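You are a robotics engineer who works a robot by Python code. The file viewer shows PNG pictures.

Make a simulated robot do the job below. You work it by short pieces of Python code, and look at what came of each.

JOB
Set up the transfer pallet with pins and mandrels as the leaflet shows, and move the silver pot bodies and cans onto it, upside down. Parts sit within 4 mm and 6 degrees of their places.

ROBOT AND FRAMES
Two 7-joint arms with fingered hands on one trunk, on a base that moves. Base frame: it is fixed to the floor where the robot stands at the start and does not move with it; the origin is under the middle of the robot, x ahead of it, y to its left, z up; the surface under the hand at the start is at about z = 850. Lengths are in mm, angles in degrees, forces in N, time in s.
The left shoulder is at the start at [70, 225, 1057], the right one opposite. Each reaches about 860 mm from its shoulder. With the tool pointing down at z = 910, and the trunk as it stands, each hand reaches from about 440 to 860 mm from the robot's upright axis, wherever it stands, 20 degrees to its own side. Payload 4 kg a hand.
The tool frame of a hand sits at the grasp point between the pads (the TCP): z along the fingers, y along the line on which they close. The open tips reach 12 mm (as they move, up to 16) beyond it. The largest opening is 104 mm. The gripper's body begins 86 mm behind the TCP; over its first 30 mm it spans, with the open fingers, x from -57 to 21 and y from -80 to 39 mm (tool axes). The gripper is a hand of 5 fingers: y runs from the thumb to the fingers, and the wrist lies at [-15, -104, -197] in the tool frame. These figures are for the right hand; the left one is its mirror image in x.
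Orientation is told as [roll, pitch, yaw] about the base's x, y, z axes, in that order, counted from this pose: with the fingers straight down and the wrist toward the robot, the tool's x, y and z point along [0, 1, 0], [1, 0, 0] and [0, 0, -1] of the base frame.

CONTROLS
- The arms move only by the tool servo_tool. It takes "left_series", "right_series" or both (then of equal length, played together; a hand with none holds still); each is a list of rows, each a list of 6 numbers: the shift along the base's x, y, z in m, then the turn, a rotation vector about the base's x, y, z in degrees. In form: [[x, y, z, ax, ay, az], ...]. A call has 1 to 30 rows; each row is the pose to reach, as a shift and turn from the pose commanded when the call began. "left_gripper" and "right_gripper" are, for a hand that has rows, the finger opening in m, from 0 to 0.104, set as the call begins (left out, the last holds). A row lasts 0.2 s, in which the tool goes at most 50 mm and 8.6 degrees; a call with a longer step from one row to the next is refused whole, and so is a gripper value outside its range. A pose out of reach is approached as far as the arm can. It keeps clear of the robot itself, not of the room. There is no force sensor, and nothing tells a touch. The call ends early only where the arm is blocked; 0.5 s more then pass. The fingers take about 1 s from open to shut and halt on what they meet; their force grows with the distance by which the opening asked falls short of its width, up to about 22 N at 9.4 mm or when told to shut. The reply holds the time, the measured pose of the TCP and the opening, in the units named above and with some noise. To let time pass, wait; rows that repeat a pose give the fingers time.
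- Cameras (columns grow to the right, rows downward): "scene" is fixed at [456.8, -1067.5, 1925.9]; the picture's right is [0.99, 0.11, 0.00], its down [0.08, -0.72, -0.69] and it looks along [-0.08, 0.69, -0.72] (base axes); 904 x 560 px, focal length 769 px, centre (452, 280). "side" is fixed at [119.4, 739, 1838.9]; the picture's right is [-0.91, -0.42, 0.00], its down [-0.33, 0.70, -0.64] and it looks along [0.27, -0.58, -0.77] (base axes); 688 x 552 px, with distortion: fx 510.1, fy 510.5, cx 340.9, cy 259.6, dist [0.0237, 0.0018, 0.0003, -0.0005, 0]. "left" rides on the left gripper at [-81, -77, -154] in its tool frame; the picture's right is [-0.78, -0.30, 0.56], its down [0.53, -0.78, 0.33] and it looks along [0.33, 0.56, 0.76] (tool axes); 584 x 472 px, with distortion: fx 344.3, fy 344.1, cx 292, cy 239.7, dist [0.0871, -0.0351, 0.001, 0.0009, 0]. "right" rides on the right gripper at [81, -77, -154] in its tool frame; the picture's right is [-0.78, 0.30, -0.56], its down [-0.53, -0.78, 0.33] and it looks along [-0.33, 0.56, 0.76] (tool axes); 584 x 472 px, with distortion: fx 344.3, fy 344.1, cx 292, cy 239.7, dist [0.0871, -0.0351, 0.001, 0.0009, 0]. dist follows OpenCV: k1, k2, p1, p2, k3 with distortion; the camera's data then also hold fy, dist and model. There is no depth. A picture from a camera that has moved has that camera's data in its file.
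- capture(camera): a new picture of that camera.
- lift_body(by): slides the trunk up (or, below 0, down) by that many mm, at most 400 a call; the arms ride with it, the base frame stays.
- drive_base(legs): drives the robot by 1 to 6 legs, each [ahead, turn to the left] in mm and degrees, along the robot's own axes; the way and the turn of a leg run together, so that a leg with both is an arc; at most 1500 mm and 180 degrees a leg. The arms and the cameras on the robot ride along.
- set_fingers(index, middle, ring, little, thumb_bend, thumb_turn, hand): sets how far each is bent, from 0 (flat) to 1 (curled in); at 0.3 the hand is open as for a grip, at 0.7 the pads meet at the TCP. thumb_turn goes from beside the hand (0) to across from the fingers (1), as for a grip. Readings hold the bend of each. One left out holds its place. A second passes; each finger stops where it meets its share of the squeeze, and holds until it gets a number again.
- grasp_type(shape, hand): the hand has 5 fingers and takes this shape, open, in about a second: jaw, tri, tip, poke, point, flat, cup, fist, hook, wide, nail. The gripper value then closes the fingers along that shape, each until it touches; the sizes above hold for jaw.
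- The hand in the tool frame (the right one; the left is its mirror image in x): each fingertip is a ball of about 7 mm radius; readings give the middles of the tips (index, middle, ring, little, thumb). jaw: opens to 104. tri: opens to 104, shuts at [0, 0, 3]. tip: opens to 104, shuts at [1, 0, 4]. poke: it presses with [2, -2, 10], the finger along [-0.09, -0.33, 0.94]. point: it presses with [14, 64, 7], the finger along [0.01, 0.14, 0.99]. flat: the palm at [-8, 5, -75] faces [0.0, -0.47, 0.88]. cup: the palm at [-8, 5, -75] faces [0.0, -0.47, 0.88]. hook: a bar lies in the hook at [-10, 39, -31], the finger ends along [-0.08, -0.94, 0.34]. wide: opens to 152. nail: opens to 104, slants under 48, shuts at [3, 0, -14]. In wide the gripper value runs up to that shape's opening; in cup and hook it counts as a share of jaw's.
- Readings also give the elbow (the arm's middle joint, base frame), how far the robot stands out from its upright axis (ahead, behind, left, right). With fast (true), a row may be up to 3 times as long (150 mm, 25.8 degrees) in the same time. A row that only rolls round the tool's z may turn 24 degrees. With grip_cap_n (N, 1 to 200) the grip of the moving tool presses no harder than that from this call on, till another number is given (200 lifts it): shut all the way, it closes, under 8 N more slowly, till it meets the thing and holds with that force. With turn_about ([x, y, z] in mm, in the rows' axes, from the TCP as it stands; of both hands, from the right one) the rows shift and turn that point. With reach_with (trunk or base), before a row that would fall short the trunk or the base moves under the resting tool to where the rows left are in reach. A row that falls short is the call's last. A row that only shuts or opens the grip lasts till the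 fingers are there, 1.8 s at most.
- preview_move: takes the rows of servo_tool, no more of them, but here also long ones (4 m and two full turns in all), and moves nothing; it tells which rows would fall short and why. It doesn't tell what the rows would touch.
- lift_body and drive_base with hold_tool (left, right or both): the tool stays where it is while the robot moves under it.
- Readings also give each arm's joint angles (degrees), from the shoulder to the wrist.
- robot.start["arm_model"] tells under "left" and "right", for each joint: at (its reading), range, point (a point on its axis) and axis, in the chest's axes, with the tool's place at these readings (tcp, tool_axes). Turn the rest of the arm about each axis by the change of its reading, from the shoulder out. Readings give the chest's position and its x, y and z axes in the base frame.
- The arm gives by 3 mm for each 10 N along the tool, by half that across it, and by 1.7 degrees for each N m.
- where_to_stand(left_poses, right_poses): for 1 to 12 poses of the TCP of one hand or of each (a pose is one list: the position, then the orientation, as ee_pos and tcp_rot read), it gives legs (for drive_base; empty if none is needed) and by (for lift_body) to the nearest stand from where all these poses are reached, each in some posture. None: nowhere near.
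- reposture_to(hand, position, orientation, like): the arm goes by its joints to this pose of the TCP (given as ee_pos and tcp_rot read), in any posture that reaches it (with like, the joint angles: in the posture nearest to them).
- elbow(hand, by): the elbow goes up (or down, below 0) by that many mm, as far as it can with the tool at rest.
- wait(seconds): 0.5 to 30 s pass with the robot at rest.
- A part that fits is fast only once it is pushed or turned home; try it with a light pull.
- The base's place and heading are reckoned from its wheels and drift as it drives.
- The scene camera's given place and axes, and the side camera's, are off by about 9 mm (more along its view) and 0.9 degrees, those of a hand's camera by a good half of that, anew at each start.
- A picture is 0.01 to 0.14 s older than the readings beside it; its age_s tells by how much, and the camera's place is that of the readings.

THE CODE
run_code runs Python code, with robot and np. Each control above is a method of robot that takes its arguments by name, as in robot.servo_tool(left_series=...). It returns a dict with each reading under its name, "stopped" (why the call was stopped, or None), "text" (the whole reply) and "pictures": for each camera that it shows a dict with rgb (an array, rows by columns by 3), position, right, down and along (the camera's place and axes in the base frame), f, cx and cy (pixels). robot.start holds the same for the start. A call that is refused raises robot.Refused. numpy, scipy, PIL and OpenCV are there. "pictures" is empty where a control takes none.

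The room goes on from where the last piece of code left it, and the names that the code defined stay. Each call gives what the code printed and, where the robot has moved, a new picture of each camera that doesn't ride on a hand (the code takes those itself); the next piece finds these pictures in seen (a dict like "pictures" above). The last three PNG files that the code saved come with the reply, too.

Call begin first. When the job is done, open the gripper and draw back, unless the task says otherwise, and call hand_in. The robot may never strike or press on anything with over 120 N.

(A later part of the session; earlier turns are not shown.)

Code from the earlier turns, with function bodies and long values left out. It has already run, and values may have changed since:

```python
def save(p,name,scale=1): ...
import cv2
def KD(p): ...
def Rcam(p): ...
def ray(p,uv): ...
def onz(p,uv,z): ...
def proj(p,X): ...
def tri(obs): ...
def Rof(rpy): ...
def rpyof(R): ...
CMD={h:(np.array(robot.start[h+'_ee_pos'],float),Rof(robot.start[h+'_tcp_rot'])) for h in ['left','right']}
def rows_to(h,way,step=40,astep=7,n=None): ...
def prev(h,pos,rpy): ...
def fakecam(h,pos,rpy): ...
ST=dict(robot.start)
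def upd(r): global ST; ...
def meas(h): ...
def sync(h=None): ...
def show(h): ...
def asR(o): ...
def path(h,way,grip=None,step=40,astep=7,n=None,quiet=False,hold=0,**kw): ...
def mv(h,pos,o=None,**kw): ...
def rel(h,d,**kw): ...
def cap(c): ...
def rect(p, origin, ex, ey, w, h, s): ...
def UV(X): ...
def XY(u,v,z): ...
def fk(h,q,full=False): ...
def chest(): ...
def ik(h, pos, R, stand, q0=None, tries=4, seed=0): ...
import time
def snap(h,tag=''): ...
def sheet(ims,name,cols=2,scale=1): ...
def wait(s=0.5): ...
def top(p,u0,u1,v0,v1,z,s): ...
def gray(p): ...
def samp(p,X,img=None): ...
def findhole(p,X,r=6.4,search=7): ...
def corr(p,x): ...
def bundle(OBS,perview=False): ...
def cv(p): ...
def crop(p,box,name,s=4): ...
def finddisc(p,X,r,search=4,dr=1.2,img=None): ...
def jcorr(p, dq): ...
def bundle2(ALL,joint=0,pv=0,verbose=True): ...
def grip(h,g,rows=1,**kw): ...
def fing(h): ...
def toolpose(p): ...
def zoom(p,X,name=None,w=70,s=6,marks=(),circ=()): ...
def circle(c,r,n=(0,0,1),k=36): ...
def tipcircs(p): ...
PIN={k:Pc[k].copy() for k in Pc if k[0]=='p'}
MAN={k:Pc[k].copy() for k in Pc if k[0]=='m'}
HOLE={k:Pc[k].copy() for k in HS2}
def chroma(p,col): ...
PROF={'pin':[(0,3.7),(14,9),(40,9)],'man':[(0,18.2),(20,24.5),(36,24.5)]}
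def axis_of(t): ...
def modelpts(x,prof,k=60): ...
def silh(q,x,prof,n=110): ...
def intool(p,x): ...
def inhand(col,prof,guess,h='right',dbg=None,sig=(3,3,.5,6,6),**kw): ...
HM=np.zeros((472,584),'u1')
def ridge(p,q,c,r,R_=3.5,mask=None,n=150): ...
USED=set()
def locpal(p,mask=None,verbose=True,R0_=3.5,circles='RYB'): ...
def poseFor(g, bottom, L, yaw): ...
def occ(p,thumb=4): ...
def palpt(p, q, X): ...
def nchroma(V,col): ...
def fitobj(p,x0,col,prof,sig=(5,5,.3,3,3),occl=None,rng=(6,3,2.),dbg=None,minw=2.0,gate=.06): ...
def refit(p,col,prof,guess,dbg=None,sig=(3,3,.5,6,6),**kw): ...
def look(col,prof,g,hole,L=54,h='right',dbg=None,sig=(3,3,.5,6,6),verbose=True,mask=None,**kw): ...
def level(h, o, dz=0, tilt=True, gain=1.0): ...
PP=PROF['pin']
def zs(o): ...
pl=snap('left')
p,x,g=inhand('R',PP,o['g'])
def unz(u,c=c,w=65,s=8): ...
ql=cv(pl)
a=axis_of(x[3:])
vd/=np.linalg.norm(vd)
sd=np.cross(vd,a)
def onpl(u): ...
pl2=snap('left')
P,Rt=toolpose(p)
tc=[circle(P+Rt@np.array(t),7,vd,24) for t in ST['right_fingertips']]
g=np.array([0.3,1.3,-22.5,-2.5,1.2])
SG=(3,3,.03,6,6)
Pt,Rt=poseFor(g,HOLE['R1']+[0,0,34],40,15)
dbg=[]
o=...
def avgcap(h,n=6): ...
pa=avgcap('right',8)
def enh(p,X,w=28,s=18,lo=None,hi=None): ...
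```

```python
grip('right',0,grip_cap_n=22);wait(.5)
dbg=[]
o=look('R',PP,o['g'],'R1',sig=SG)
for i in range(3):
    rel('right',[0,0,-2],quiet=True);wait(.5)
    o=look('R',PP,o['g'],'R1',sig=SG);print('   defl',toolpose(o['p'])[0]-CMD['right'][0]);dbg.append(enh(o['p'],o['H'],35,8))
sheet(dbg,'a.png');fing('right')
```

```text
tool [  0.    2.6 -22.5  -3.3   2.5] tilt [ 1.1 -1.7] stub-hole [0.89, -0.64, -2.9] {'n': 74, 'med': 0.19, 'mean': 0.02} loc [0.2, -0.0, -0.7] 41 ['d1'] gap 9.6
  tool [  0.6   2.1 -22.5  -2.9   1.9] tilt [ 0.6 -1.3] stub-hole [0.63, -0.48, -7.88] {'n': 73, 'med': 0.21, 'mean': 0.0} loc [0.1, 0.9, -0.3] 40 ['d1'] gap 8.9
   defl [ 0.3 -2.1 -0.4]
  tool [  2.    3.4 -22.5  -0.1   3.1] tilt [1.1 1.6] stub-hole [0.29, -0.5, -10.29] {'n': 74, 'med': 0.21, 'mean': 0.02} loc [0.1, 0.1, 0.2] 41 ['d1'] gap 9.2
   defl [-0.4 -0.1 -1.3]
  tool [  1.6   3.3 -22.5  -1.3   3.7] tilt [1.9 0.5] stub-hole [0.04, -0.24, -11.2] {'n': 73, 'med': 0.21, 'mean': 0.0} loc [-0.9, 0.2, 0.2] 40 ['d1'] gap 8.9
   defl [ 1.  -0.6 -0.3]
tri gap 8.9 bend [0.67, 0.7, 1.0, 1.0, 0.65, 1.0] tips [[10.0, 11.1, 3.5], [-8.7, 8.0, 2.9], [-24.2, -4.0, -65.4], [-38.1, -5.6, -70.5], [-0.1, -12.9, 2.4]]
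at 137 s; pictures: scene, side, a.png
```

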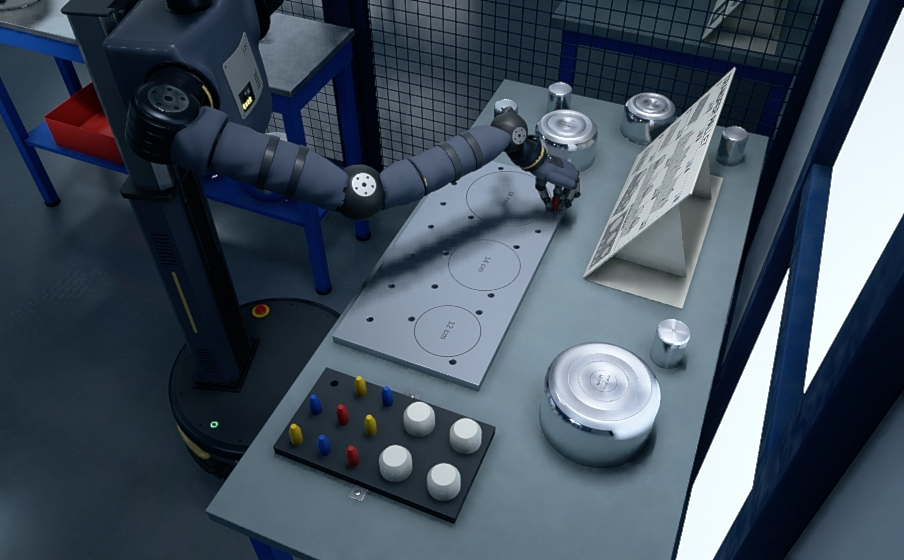

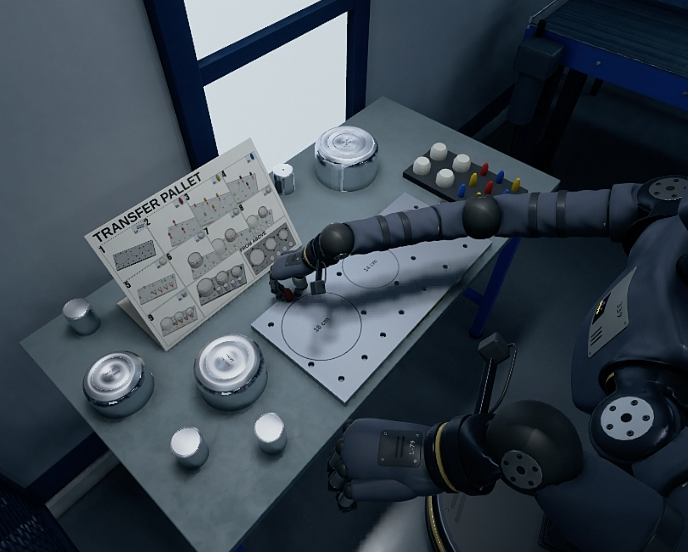

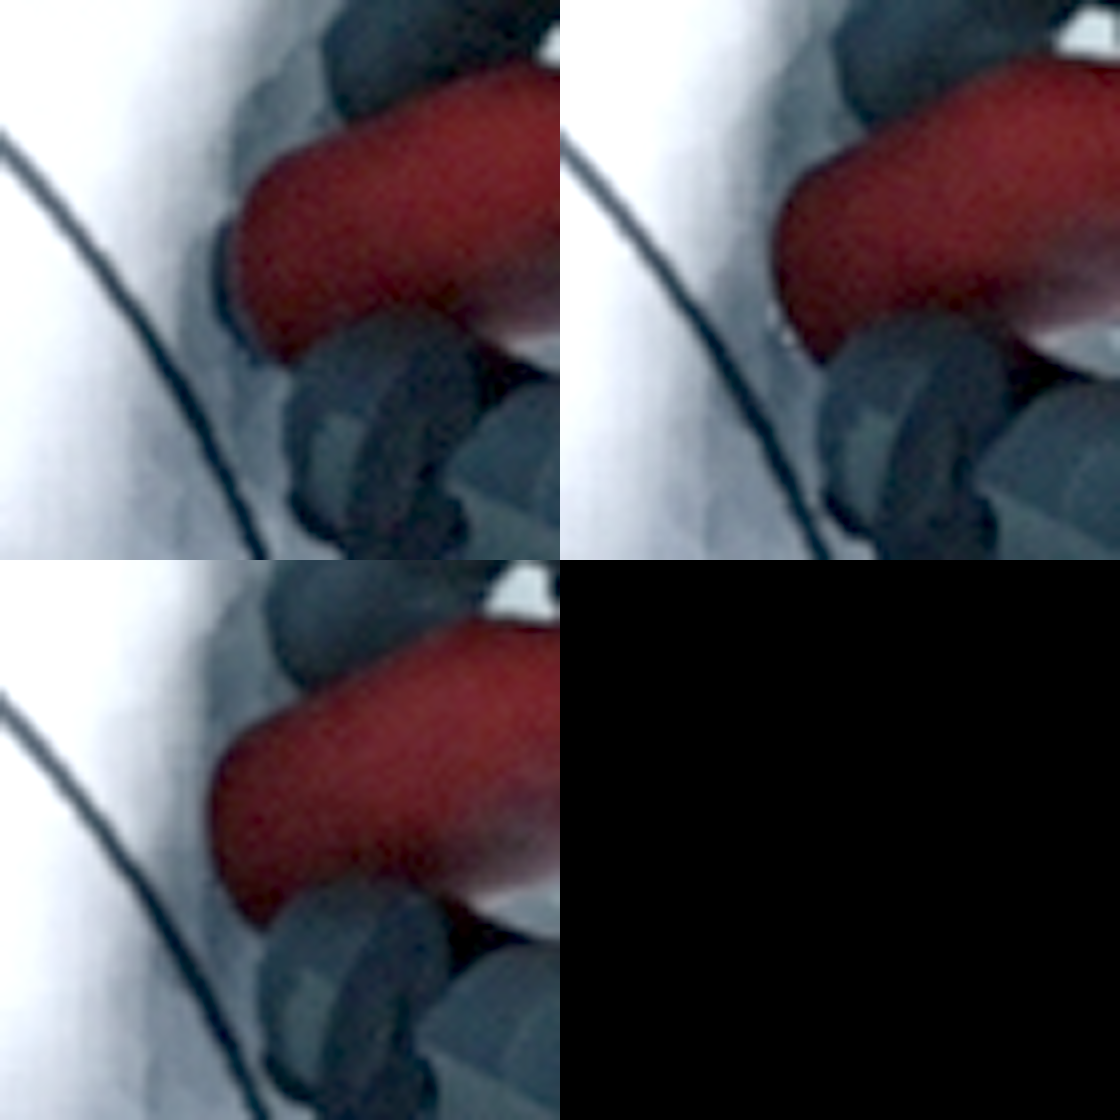

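```python
dbg=[]
for i in range(4):
    rel('right',[0,0,-2],quiet=True);wait(.5)
    o=look('R',PP,o['g'],'R1',sig=SG);print('   defl',toolpose(o['p'])[0]-CMD['right'][0])
dbg.append(enh(o['p'],o['H'],35,8))
for i in range(4):
    rel('right',[0,0,2],quiet=True);wait(.5)
    o=look('R',PP,o['g'],'R1',sig=SG);print('   defl',toolpose(o['p'])[0]-CMD['right'][0])
dbg.append(enh(o['p'],o['H'],35,8))
sheet(dbg,'a.png');fing('right')
```

```text
tool [  1.5   3.3 -22.5  -1.5   3.7] tilt [2.  0.3] stub-hole [-0.09, -0.28, -13.07] {'n': 73, 'med': 0.16, 'mean': 0.03} loc [-0.2, 1.0, 0.1] 38 ['d1'] gap 8.9
   defl [ 0.2 -1.5 -0. ]
  tool [  1.    3.3 -22.5  -2.1   3.1] tilt [ 1.5 -0.4] stub-hole [0.1, -0.16, -14.67] {'n': 74, 'med': 0.17, 'mean': 0.02} loc [-1.4, 0.3, -1.0] 38 ['d1'] gap 9.6
   defl [ 1.1 -0.9  1.5]
  tool [  0.6   3.3 -22.5  -2.4   3.1] tilt [ 1.5 -0.7] stub-hole [0.2, -0.12, -14.71] {'n': 75, 'med': 0.19, 'mean': 0.04} loc [-1.4, 0.3, -0.9] 39 ['d1'] gap 9.5
   defl [ 1.2 -0.8  3.3]
  tool [  0.1   3.4 -22.4  -2.3   3.4] tilt [ 1.5 -0.6] stub-hole [0.17, -0.24, -14.62] {'n': 75, 'med': 0.21, 'mean': 0.03} loc [-1.4, 0.5, -1.1] 37 ['d1'] gap 10.1
   defl [ 1.1 -0.6  5.7]
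  tool [  0.8   1.9 -22.5  -2.2   2.6] tilt [ 0.6 -0.6] stub-hole [0.03, -0.36, -14.37] {'n': 77, 'med': 0.15, 'mean': 0.03} loc [-1.4, 0.4, -1.1] 38 ['d1'] gap 9.0
   defl [ 1.7 -0.8  3.9]
  tool [  0.7   2.  -22.5  -1.9   2.6] tilt [ 0.7 -0.4] stub-hole [0.01, -0.36, -14.34] {'n': 77, 'med': 0.14, 'mean': 0.03} loc [-1.4, 0.5, -1.0] 38 ['d1'] gap 9.0
   defl [ 1.5 -0.7  1.9]
  tool [  1.    2.  -22.5  -1.5   2.5] tilt [ 0.8 -0. ] stub-hole [0.02, -0.31, -14.31] {'n': 77, 'med': 0.16, 'mean': 0.04} loc [-0.4, -0.3, -0.9] 37 ['d1'] gap 9.0
   defl [ 0.6  0.3 -0.3]
  tool [  2.4   1.7 -22.6  -0.1   1.9] tilt [-0.1  1.3] stub-hole [0.23, -0.48, -12.81] {'n': 73, 'med': 0.13, 'mean': 0.02} loc [-0.0, -0.5, -0.4] 38 ['d1'] gap 9.0
   defl [ 0.3  0.2 -1.2]
tri gap 9.0 bend [0.67, 0.7, 1.0, 1.0, 0.65, 1.0] tips [[6.9, 11.9, 4.3], [-8.4, 7.7, 3.2], [-24.2, -4.0, -65.4], [-38.1, -5.6, -70.5], [-1.0, -12.3, 3.2]]
at 145 s; pictures: scene, side, a.png
```

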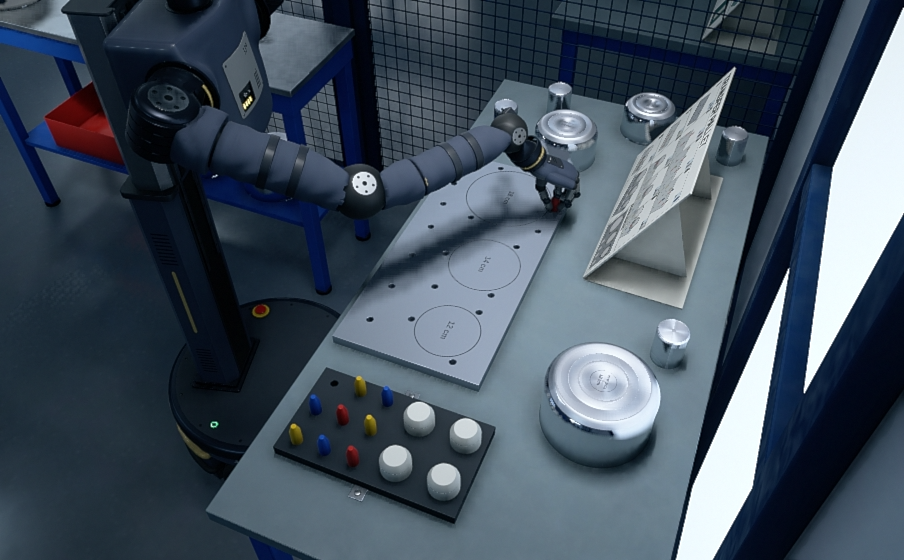

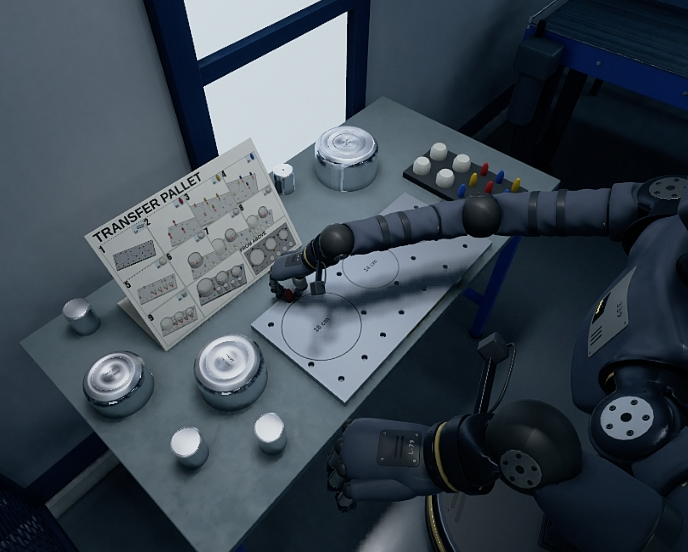

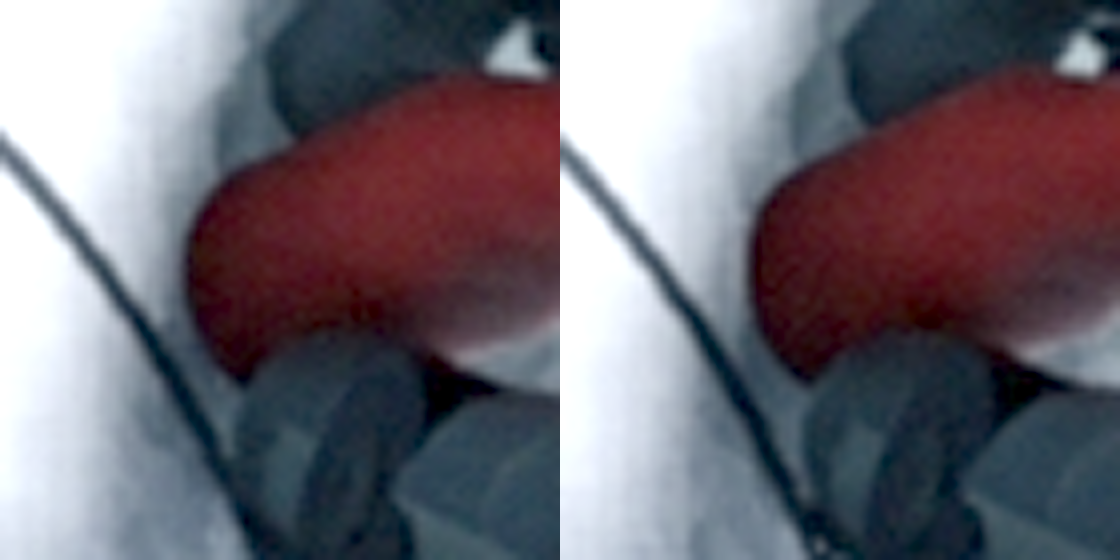

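```python
rel('right',[0,0,-4],step=2,quiet=True);wait(.5)
o=look('R',PP,o['g'],'R1',sig=SG)
grip('right',34);wait(.5)
rel('right',[0,0,45],step=12);wait(.5)
USED.add('R1')
def checkpart(col,prof,hole,hgt,h='right',dbg=None):
    p=snap(h);p['tips']=ST[h+'_fingertips'];q,xl,E,hs=locpal(p,HM,verbose=False);Hh=palpt(p,q,HOLE[hole])
    x,info=fitobj(p,np.r_[Hh+[0,0,hgt],0,0],col,prof,sig=(.3,.3,3,3,3),occl=occ(p),dbg=dbg)
    print('  placed',hole,'top-hole',np.round(x[:3]-Hh,2).tolist(),'tilt',x[3:],info);return p
dbg=[];p=checkpart('R',PP,'R1',40,dbg=dbg);sheet(dbg+[p],'a.png')
```

```text
tool [  1.6   2.1 -22.5  -1.2   2.6] tilt [0.8 0.3] stub-hole [0.03, -0.45, -14.62] {'n': 73, 'med': 0.18, 'mean': 0.02} loc [-0.8, -0.1, -0.9] 39 ['d1'] gap 9.0
right t 149.7 pos [514.4 165.7 930.5] rot [-1.2 -1.6 14.9] gap 34.3 err [-1.5  0.9  1.6] elbow [ 176.4  -77.5 1095.5] chest [-199.4  143.  1206.9]
  placed R1 top-hole [0.12, -0.04, 40.46] tilt [-0.3  0.4] {'n': 106, 'med': 0.28, 'mean': 0.19}
at 150 s; pictures: scene, side, a.png
```

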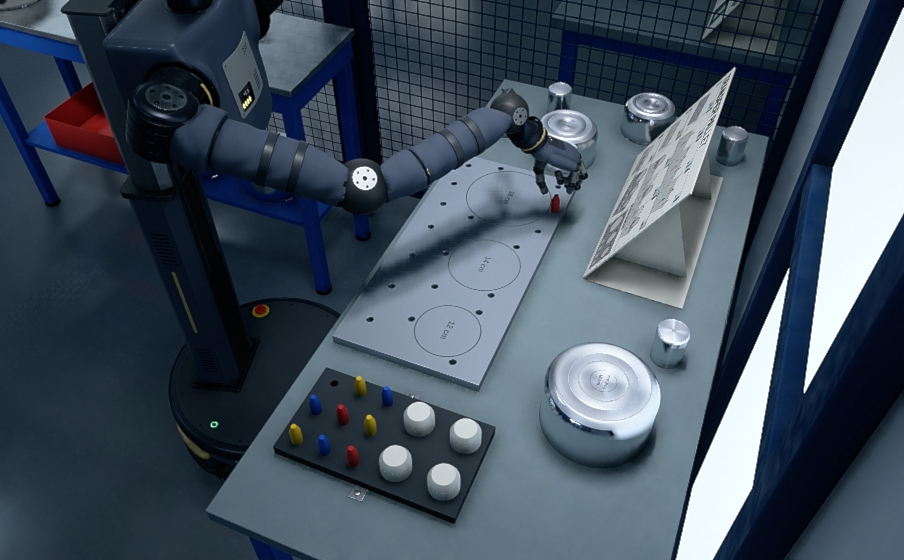

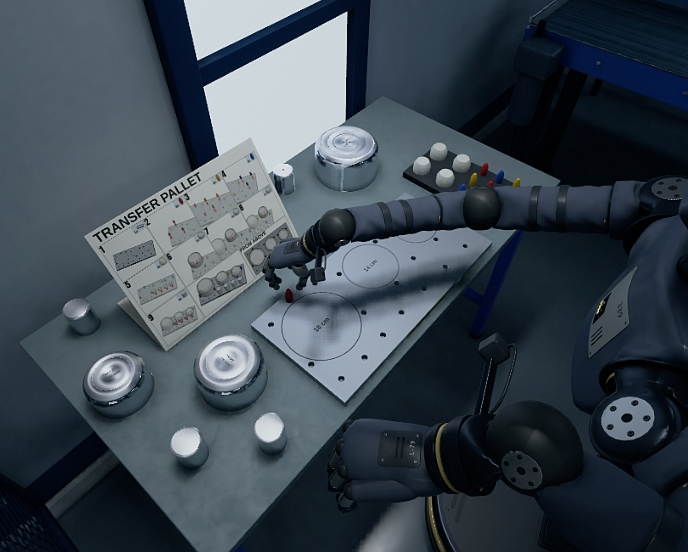

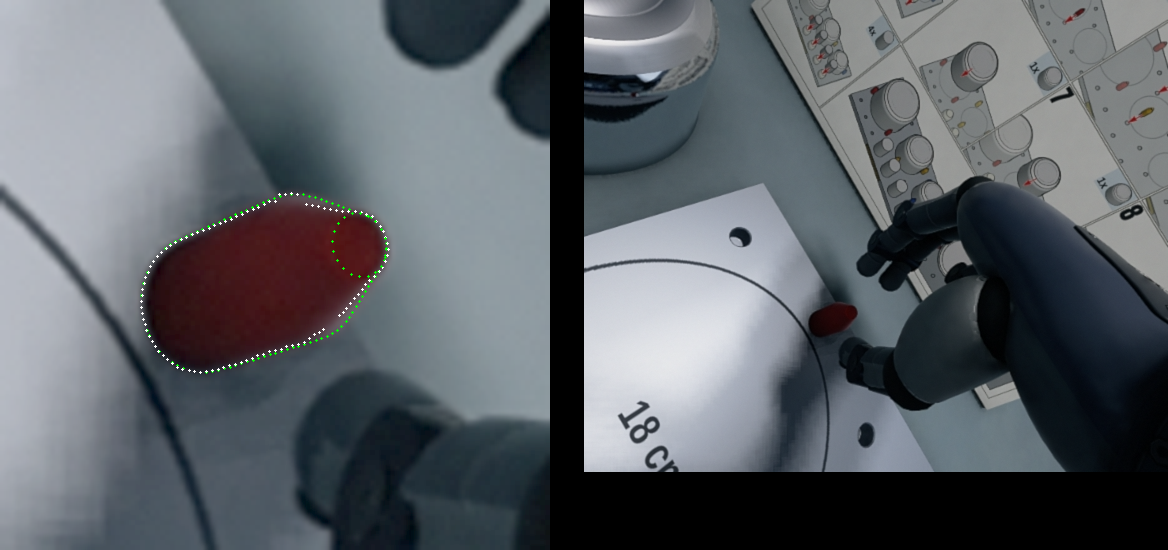

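```python
SAFE=975
def transit(h,pos,R,z=None,**kw):
    z=z or SAFE;P=CMD[h][0];pos=np.array(pos,float);way=[]
    if P[2]<z-1: way.append((np.r_[P[:2],z],None))
    way.append((np.r_[pos[:2],max(z,pos[2])],R))
    if pos[2]<z: way.append((pos,R))
    return path(h,way,**kw)
def pick(name,col,yaw=-16,kind='pin',opening=36,depth=21.,yoff=1.0,cap_=16,dbg=None):
    prof=PROF[kind];X=(PIN if kind=='pin' else MAN)[name]
    if abs(ST['right_finger_gap']-opening)>3: grip('right',opening)
    R=Rof((0,0,yaw));transit('right',X+[0,0,22]-R@[0,yoff,0],R,quiet=True);wait(.5)
    zt=X[2]
    for dz in (-18,-(depth+4),0):
        p=snap('right');p['tips']=ST['right_fingertips']
        x,info=fitobj(p,np.r_[X,0,0],col,prof,sig=(5,5,.03,.1,.1),occl=occ(p));P,Rt=toolpose(p)
        d=x[:3]-Rt@np.array([0,yoff,0])-P;d[2]=0;print('  pick',intool(p,x)[0],info)
        if info['n']<40 or np.linalg.norm(d)>5: raise RuntimeError('pick fit doubtful')
        if dz==0 and np.linalg.norm(d)<.7: break
        rel('right',d+[0,0,dz],step=10,quiet=True);wait(.5)
    t,a=intool(p,x)
    grip('right',0,grip_cap_n=cap_);wait(.5)
    path('right',[(CMD['right'][0]+[0,0,20],None)],step=5,quiet=True)
    p,x,g=inhand(col,prof,[0,yoff+.5,t[2]-.8,0,0],sig=SG,dbg=dbg)
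    rel('right',[0,0,SAFE-CMD['right'][0][2]],step=20,quiet=True)
    return g
def wiggle(h,r=.8,dz=0):
    P,R=CMD[h];t=np.linspace(0,2*np.pi,7)[:-1]
    path(h,[(P+[r*np.cos(a),r*np.sin(a),dz],R) for a in t]+[(P+[0,0,dz],R)],quiet=True);wait(.5)
def insert(col,g,hole,yaw,kind='pin',dbg=None,mask=None):
    prof=PROF[kind];Hh=prof[-1][0];L=Hh+14;h='right'
    def lk(g): 
        o=look(col,prof,g,hole,L=L,sig=SG,mask=mask);o['defl']=toolpose(o['p'])[0][2]-CMD[h][0][2]
        if o['info']['n']<35: raise RuntimeError('part not seen well')
        return o
    Pt,Rt=poseFor(g,HOLE[hole]+[0,0,34],Hh,yaw);transit(h,Pt,Rt,quiet=True);wait(.5)
    o=lk(g)
    if np.abs(o['x'][3:]).max()>10 or np.abs(o['d'][:2]).max()>6: raise RuntimeError('odd pose')
    level(h,o,-9);o=lk(o['g']);level(h,o,-(o['d'][2]-3))
    for i in range(3):
        o=lk(o['g'])
        if np.linalg.norm(o['d'][:2])<.5 and np.abs(o['x'][3:]).max()<1.3: break
        level(h,o,0,gain=.8,tilt=np.abs(o['x'][3:]).max()>=1)
    if dbg is not None: dbg.append(enh(o['p'],o['H'],35,6))
    level(h,o,-(o['d'][2]+4.5),tilt=False,gain=.6);o=lk(o['g']);print('   defl',round(o['defl'],1))
    for i in range(3):
        if o['d'][2]<-5.5: break
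        if o['defl']<3.5: rel(h,[0,0,-2.5],quiet=True);wait(.5)
        else: wiggle(h,.7+.3*i)
        o=lk(o['g']);print('   defl',round(o['defl'],1))
    if o['d'][2]>-5.5 or o['defl']>4.5:
        print('NOT IN YET')
        if dbg is not None: dbg.append(enh(o['p'],o['H'],35,6))
        return o,False
    return finish(col,o,hole,kind,dbg,mask)
def finish(col,o,hole,kind='pin',dbg=None,mask=None):
    prof=PROF[kind];Hh=prof[-1][0];L=Hh+14;h='right'
    def lk(g): 
        o=look(col,prof,g,hole,L=L,sig=SG,mask=mask);o['defl']=toolpose(o['p'])[0][2]-CMD[h][0][2];print('   defl',round(o['defl'],1));return o
    rel(h,[0,0,-(o['d'][2]-o['defl']+14+2.5)],step=3,quiet=True);wait(.5);o=lk(o['g'])
    for i in range(2):
        if o['defl']>1.5 and o['d'][2]<-12.5: break
        if o['defl']>1.5: wiggle(h,.6)
        else: rel(h,[0,0,-2],quiet=True);wait(.5)
        o=lk(o['g'])
    ok=o['d'][2]<-12.5
    if dbg is not None: dbg.append(enh(o['p'],o['H'],35,6))
    if not ok: print('NOT HOME');return o,False
    rel(h,[0,0,max(0,o['defl']-1)],quiet=True)
    grip(h,34 if kind=='pin' else 66);wait(.5);rel(h,[0,0,45],step=12,quiet=True);wait(.5);USED.add(hole)
    checkpart(col,prof,hole,Hh,dbg=dbg)
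    return o,True
dbg=[]
g=pick('p11','R',dbg=dbg)
o,ok=insert('R',g,'R2',22,dbg=dbg);sheet(dbg,'a.png')
```

```text
  pick [-1.3  0.8 22.7] {'n': 110, 'med': 0.25, 'mean': -0.17}
  pick [-0.8  1.3  5.4] {'n': 110, 'med': 0.32, 'mean': -0.31}
  pick [  1.    0.5 -21.3] {'n': 110, 'med': 0.23, 'mean': -0.21}
obj [ 192.1 -391.6  929.5    0.5   -0.8] tool [ -1.1   0.7 -22.1] [-0.7  0.8] {'n': 71, 'med': 0.18, 'mean': 0.02} gap 9.5
  tool [ -0.7   0.7 -22.1   1.3   1.8] tilt [-0.2  2.4] stub-hole [-0.46, -2.73, 18.65] {'n': 68, 'med': 0.15, 'mean': 0.02} loc [-0.5, -0.1, -0.4] 14 ['d4'] gap 8.7
  tool [ -0.7   0.8 -22.1   1.5   2.1] tilt [0.4 0. ] stub-hole [-0.45, 1.27, 10.36] {'n': 66, 'med': 0.2, 'mean': 0.0} loc [-0.3, -0.5, -0.4] 13 ['d4'] gap 8.7
  tool [ -0.6   0.8 -22.1   1.1   2.8] tilt [ 0.9 -0.1] stub-hole [-0.99, 0.36, 3.73] {'n': 66, 'med': 0.18, 'mean': 0.01} loc [-0.1, -0.1, -0.5] 12 ['d4'] gap 8.7
  tool [ -0.6   0.8 -22.1   1.1   2.7] tilt [ 0.7 -0.2] stub-hole [-0.16, -0.29, 2.9] {'n': 68, 'med': 0.26, 'mean': 0.03} loc [-0.3, 0.4, -0.5] 12 ['d4'] gap 8.7
  tool [ -0.4   0.9 -22.1   1.4   3. ] tilt [0.8 0.2] stub-hole [-0.01, -0.07, -4.37] {'n': 68, 'med': 0.26, 'mean': 0.06} loc [-0.5, -1.3, -0.4] 10 ['d4'] gap 8.8
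   defl -0.3
  tool [  0.2   0.4 -22.1   1.4   2. ] tilt [-0.  -0.1] stub-hole [-0.31, 0.46, -5.57] {'n': 69, 'med': 0.17, 'mean': 0.0} loc [-0.1, 0.7, -0.6] 10 ['d4'] gap 8.1
   defl 1.2
  tool [ -0.3   1.9 -22.    1.3   3.7] tilt [1.4 0.4] stub-hole [0.13, -0.01, -14.87] {'n': 70, 'med': 0.23, 'mean': 0.07} loc [0.3, -1.4, -0.5] 10 ['d4'] gap 8.9
   defl 1.5
  placed R2 top-hole [0.09, 0.01, 39.94] tilt [-0.6 -0.6] {'n': 93, 'med': 0.2, 'mean': 0.12}
at 182 s; pictures: scene, side, a.png
```

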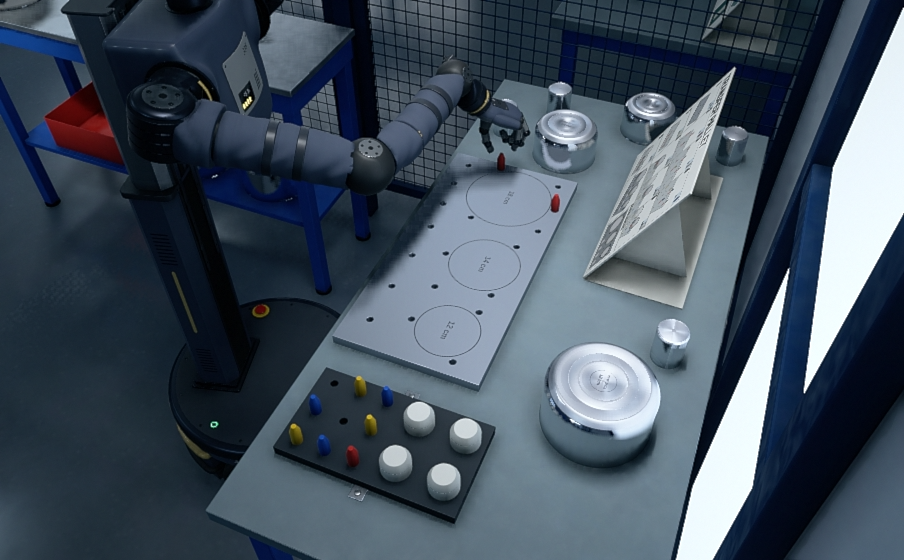

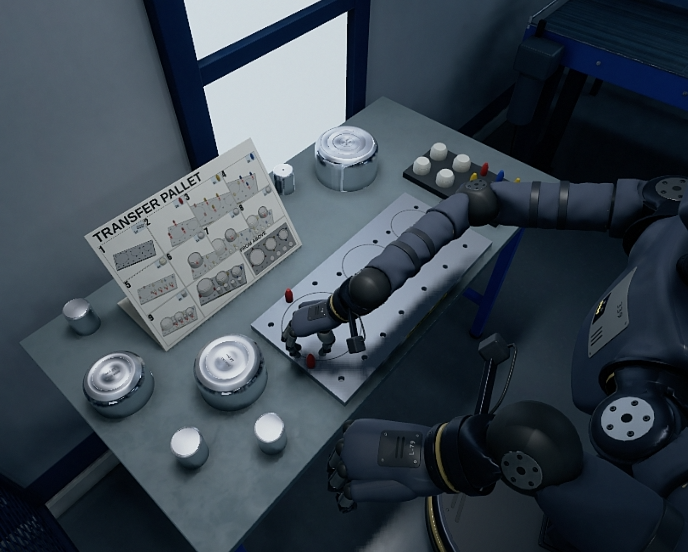

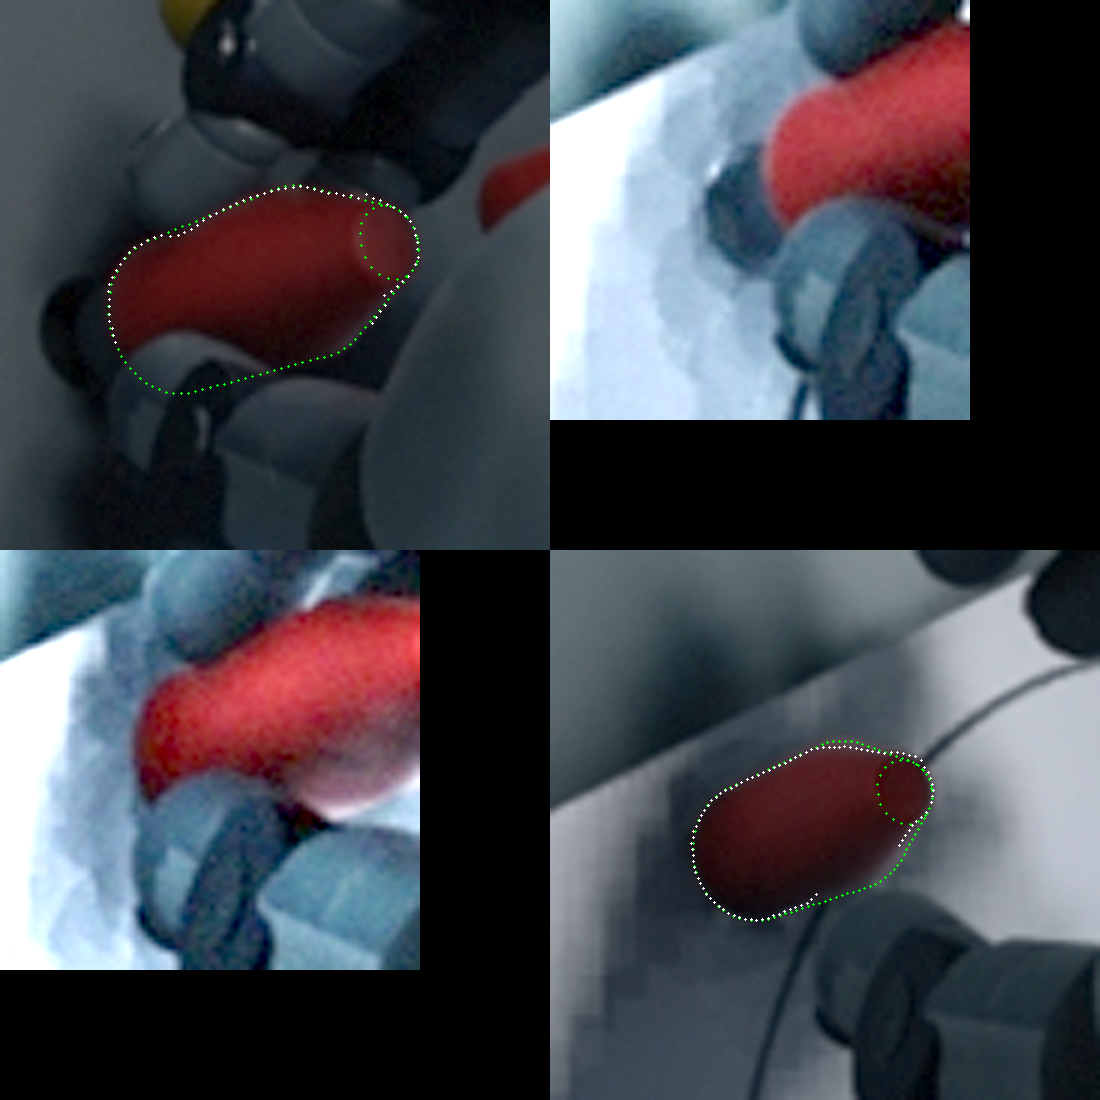

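```python
dbg=[]
g=pick('p22','R',yaw=-42,opening=32,dbg=dbg)
o,ok=insert('R',g,'R3',10,dbg=dbg);sheet(dbg,'a.png')
```

```text
pick [-2.3  2.1 22.4] {'n': 107, 'med': 0.2, 'mean': -0.17}
  pick [0.3 0.2 3.7] {'n': 105, 'med': 0.21, 'mean': -0.11}
  pick [  0.6   0.8 -23. ] {'n': 110, 'med': 0.17, 'mean': -0.02}
obj [ 222.6 -462.3  929.3    0.2   -2.9] tool [ -1.3   0.9 -23.8] [-2.1  2.2] {'n': 70, 'med': 0.22, 'mean': 0.05} gap 7.2
  tool [ -2.4   1.5 -23.8  -0.7   2.8] tilt [0.1 1.5] stub-hole [-0.05, -1.26, 19.96] {'n': 68, 'med': 0.34, 'mean': 0.08} loc [-1.0, 0.3, -0.3] 112 ['d5', 'd6'] gap 7.2
  tool [ -2.4   1.5 -23.8  -0.7   2.5] tilt [-0.3  0.2] stub-hole [1.06, -0.17, 10.72] {'n': 66, 'med': 0.3, 'mean': 0.05} loc [-1.4, -0.0, -0.4] 112 ['d5', 'd6'] gap 7.2
  tool [ -2.4   1.4 -23.8  -1.1   1.6] tilt [-0.7 -0.9] stub-hole [0.41, 1.11, 2.83] {'n': 61, 'med': 0.19, 'mean': -0.02} loc [-0.4, 1.1, -0.3] 111 ['d5', 'd6'] gap 7.2
  tool [ -2.8   0.7 -23.8  -1.8   2.6] tilt [ 0.4 -1.3] stub-hole [-2.02, 0.14, 2.73] {'n': 63, 'med': 0.35, 'mean': 0.05} loc [-0.7, -0.1, -1.6] 112 ['d5', 'd6'] gap 7.6
  tool [ -2.6   1.1 -23.8  -1.2   1.8] tilt [-1.1  0.3] stub-hole [0.97, -0.2, 2.76] {'n': 59, 'med': 0.19, 'mean': 0.02} loc [0.2, 0.9, 0.1] 110 ['d5', 'd6'] gap 7.7
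  tool [ -1.9   1.1 -23.8  -0.2   2. ] tilt [-0.  1.] stub-hole [-0.55, -0.29, -4.64] {'n': 65, 'med': 0.23, 'mean': 0.07} loc [-2.0, 0.5, -0.6] 110 ['d5', 'd6'] gap 7.8
   defl -0.1
  tool [ -2.    1.1 -23.8  -0.7   2.8] tilt [0.9 0.7] stub-hole [-1.4, -0.18, -6.37] {'n': 63, 'med': 0.28, 'mean': 0.04} loc [-1.4, 0.7, 0.5] 111 ['d5', 'd6'] gap 7.8
   defl -0.4
  tool [ -2.2   1.5 -23.8  -0.5   2.5] tilt [0.3 0.6] stub-hole [-0.4, -0.27, -13.64] {'n': 64, 'med': 0.28, 'mean': 0.07} loc [-1.9, -0.6, -0.8] 111 ['d5', 'd6'] gap 7.9
   defl 4.1
  placed R3 top-hole [0.18, 0.13, 39.98] tilt [0.2 0.3] {'n': 109, 'med': 0.23, 'mean': 0.11}
at 216 s; pictures: scene, side, a.png
```

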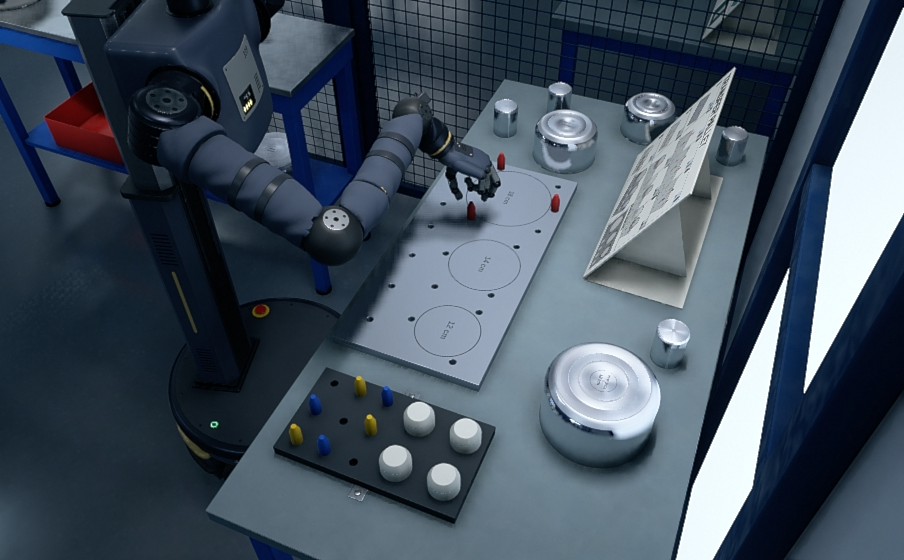

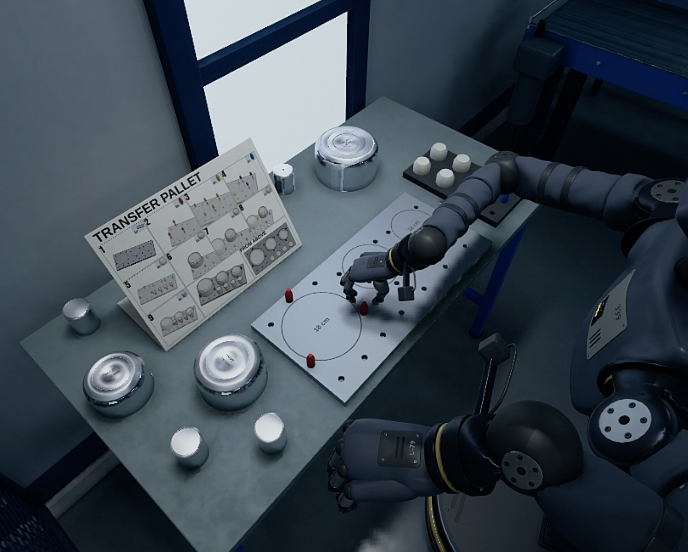

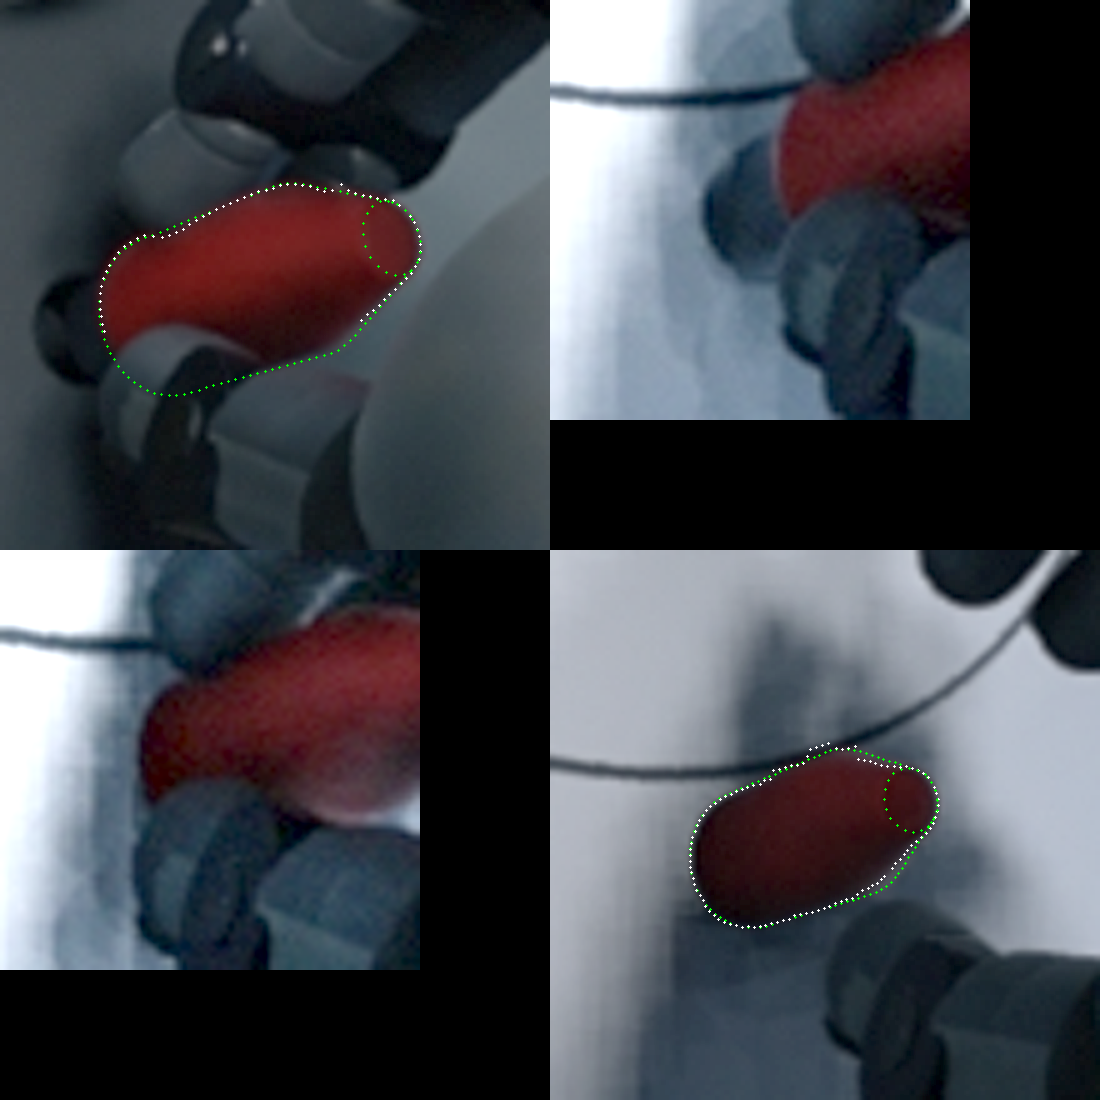

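```python
def occ(p,thumb=4):
    P,Rt=toolpose(p);q=cv(p);o=[]
    tips=p.get('tips',ST[p['hand']+'_fingertips'])
    for dz in (1,-8,-16):
        c=P+Rt@(np.array(tips[4])+[0,0,dz]);o.append((proj(q,c),(7+thumb)*344/np.linalg.norm(c-q['position'])))
    c=P+Rt@np.array(tips[0]);o.append((proj(q,c),7.5*344/np.linalg.norm(c-q['position'])))
    return o
dbg=[]
g=pick('p10','Y',yaw=-30,opening=32,cap_=13,depth=20,dbg=dbg)
o,ok=insert('Y',g,'Y1',10,dbg=dbg);sheet(dbg,'a.png')
```

```text
pick [-1.4  1.5 22. ] {'n': 110, 'med': 0.2, 'mean': -0.2}
  pick [-0.2  1.   3.8] {'n': 110, 'med': 0.29, 'mean': -0.29}
  pick [ -0.9   1.4 -19.4] {'n': 110, 'med': 0.43, 'mean': -0.43}
obj [ 209.7 -334.5  927.4    2.7   -0.3] tool [ -0.2   2.  -20.2] [1.  2.8] {'n': 57, 'med': 0.15, 'mean': -0.05} gap 5.3
  tool [ -0.9   1.2 -20.3   1.4   1.6] tilt [-1.5  0.4] stub-hole [1.23, -0.35, 18.44] {'n': 56, 'med': 0.17, 'mean': 0.03} loc [-0.6, -0.0, -2.4] 98 ['d1'] gap 5.4
  tool [ -0.9   1.2 -20.3   0.8   1.7] tilt [ 0.1 -0.9] stub-hole [-0.2, 0.85, 9.46] {'n': 56, 'med': 0.13, 'mean': -0.02} loc [-1.9, 0.8, -2.5] 97 ['d1', 'd2'] gap 5.2
  tool [ -0.9   1.3 -20.3  -0.    2.6] tilt [ 1.  -0.7] stub-hole [-0.3, 0.48, 2.79] {'n': 55, 'med': 0.16, 'mean': -0.01} loc [0.0, 0.8, -1.3] 98 ['d1'] gap 5.1
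  tool [ -0.6   1.5 -20.3  -0.    3.3] tilt [0.9 0.3] stub-hole [-1.42, 0.26, 2.87] {'n': 53, 'med': 0.17, 'mean': -0.02} loc [0.4, 0.7, -1.5] 96 ['d1'] gap 4.9
  tool [ -1.    1.7 -20.3  -0.1   3.7] tilt [1.4 0.2] stub-hole [-0.38, 0.18, 2.77] {'n': 55, 'med': 0.19, 'mean': -0.01} loc [0.9, 0.8, -2.4] 96 ['d1'] gap 4.9
  tool [ -1.4   1.6 -20.3  -0.1   3.6] tilt [-0.2 -0. ] stub-hole [0.32, -0.97, -3.95] {'n': 55, 'med': 0.17, 'mean': -0.01} loc [-0.5, -1.2, -2.7] 95 ['d1', 'd2'] gap 5.3
   defl 1.4
  tool [ -1.3   1.4 -20.3   0.3   3.1] tilt [-0.9  0.4] stub-hole [0.89, -0.95, -7.23] {'n': 55, 'med': 0.16, 'mean': -0.04} loc [-0.4, -0.2, -2.3] 95 ['d1', 'd2'] gap 5.3
   defl 0.3
  tool [ -0.3   1.6 -20.3   1.3   2.5] tilt [-1.5  1.3] stub-hole [1.6, -1.09, -15.45] {'n': 56, 'med': 0.17, 'mean': 0.05} loc [-0.1, -0.7, -1.2] 92 ['d2'] gap 4.8
   defl -0.1
  tool [ -0.7   2.2 -20.2   1.    3.1] tilt [-1.  1.] stub-hole [1.95, -1.12, -16.7] {'n': 57, 'med': 0.15, 'mean': 0.05} loc [-0.2, 0.0, -1.2] 92 ['d2'] gap 5.2
   defl 0.7
  tool [ -1.1   2.5 -20.2   0.2   3.2] tilt [-0.9  0.2] stub-hole [1.99, -0.97, -16.93] {'n': 55, 'med': 0.16, 'mean': 0.05} loc [-0.1, -0.0, -1.2] 92 ['d2'] gap 5.2
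   defl 2.5
  placed Y1 top-hole [0.01, -0.13, 39.48] tilt [-0.6  0.1] {'n': 96, 'med': 0.19, 'mean': 0.11}
at 248 s; pictures: scene, side, a.png
```

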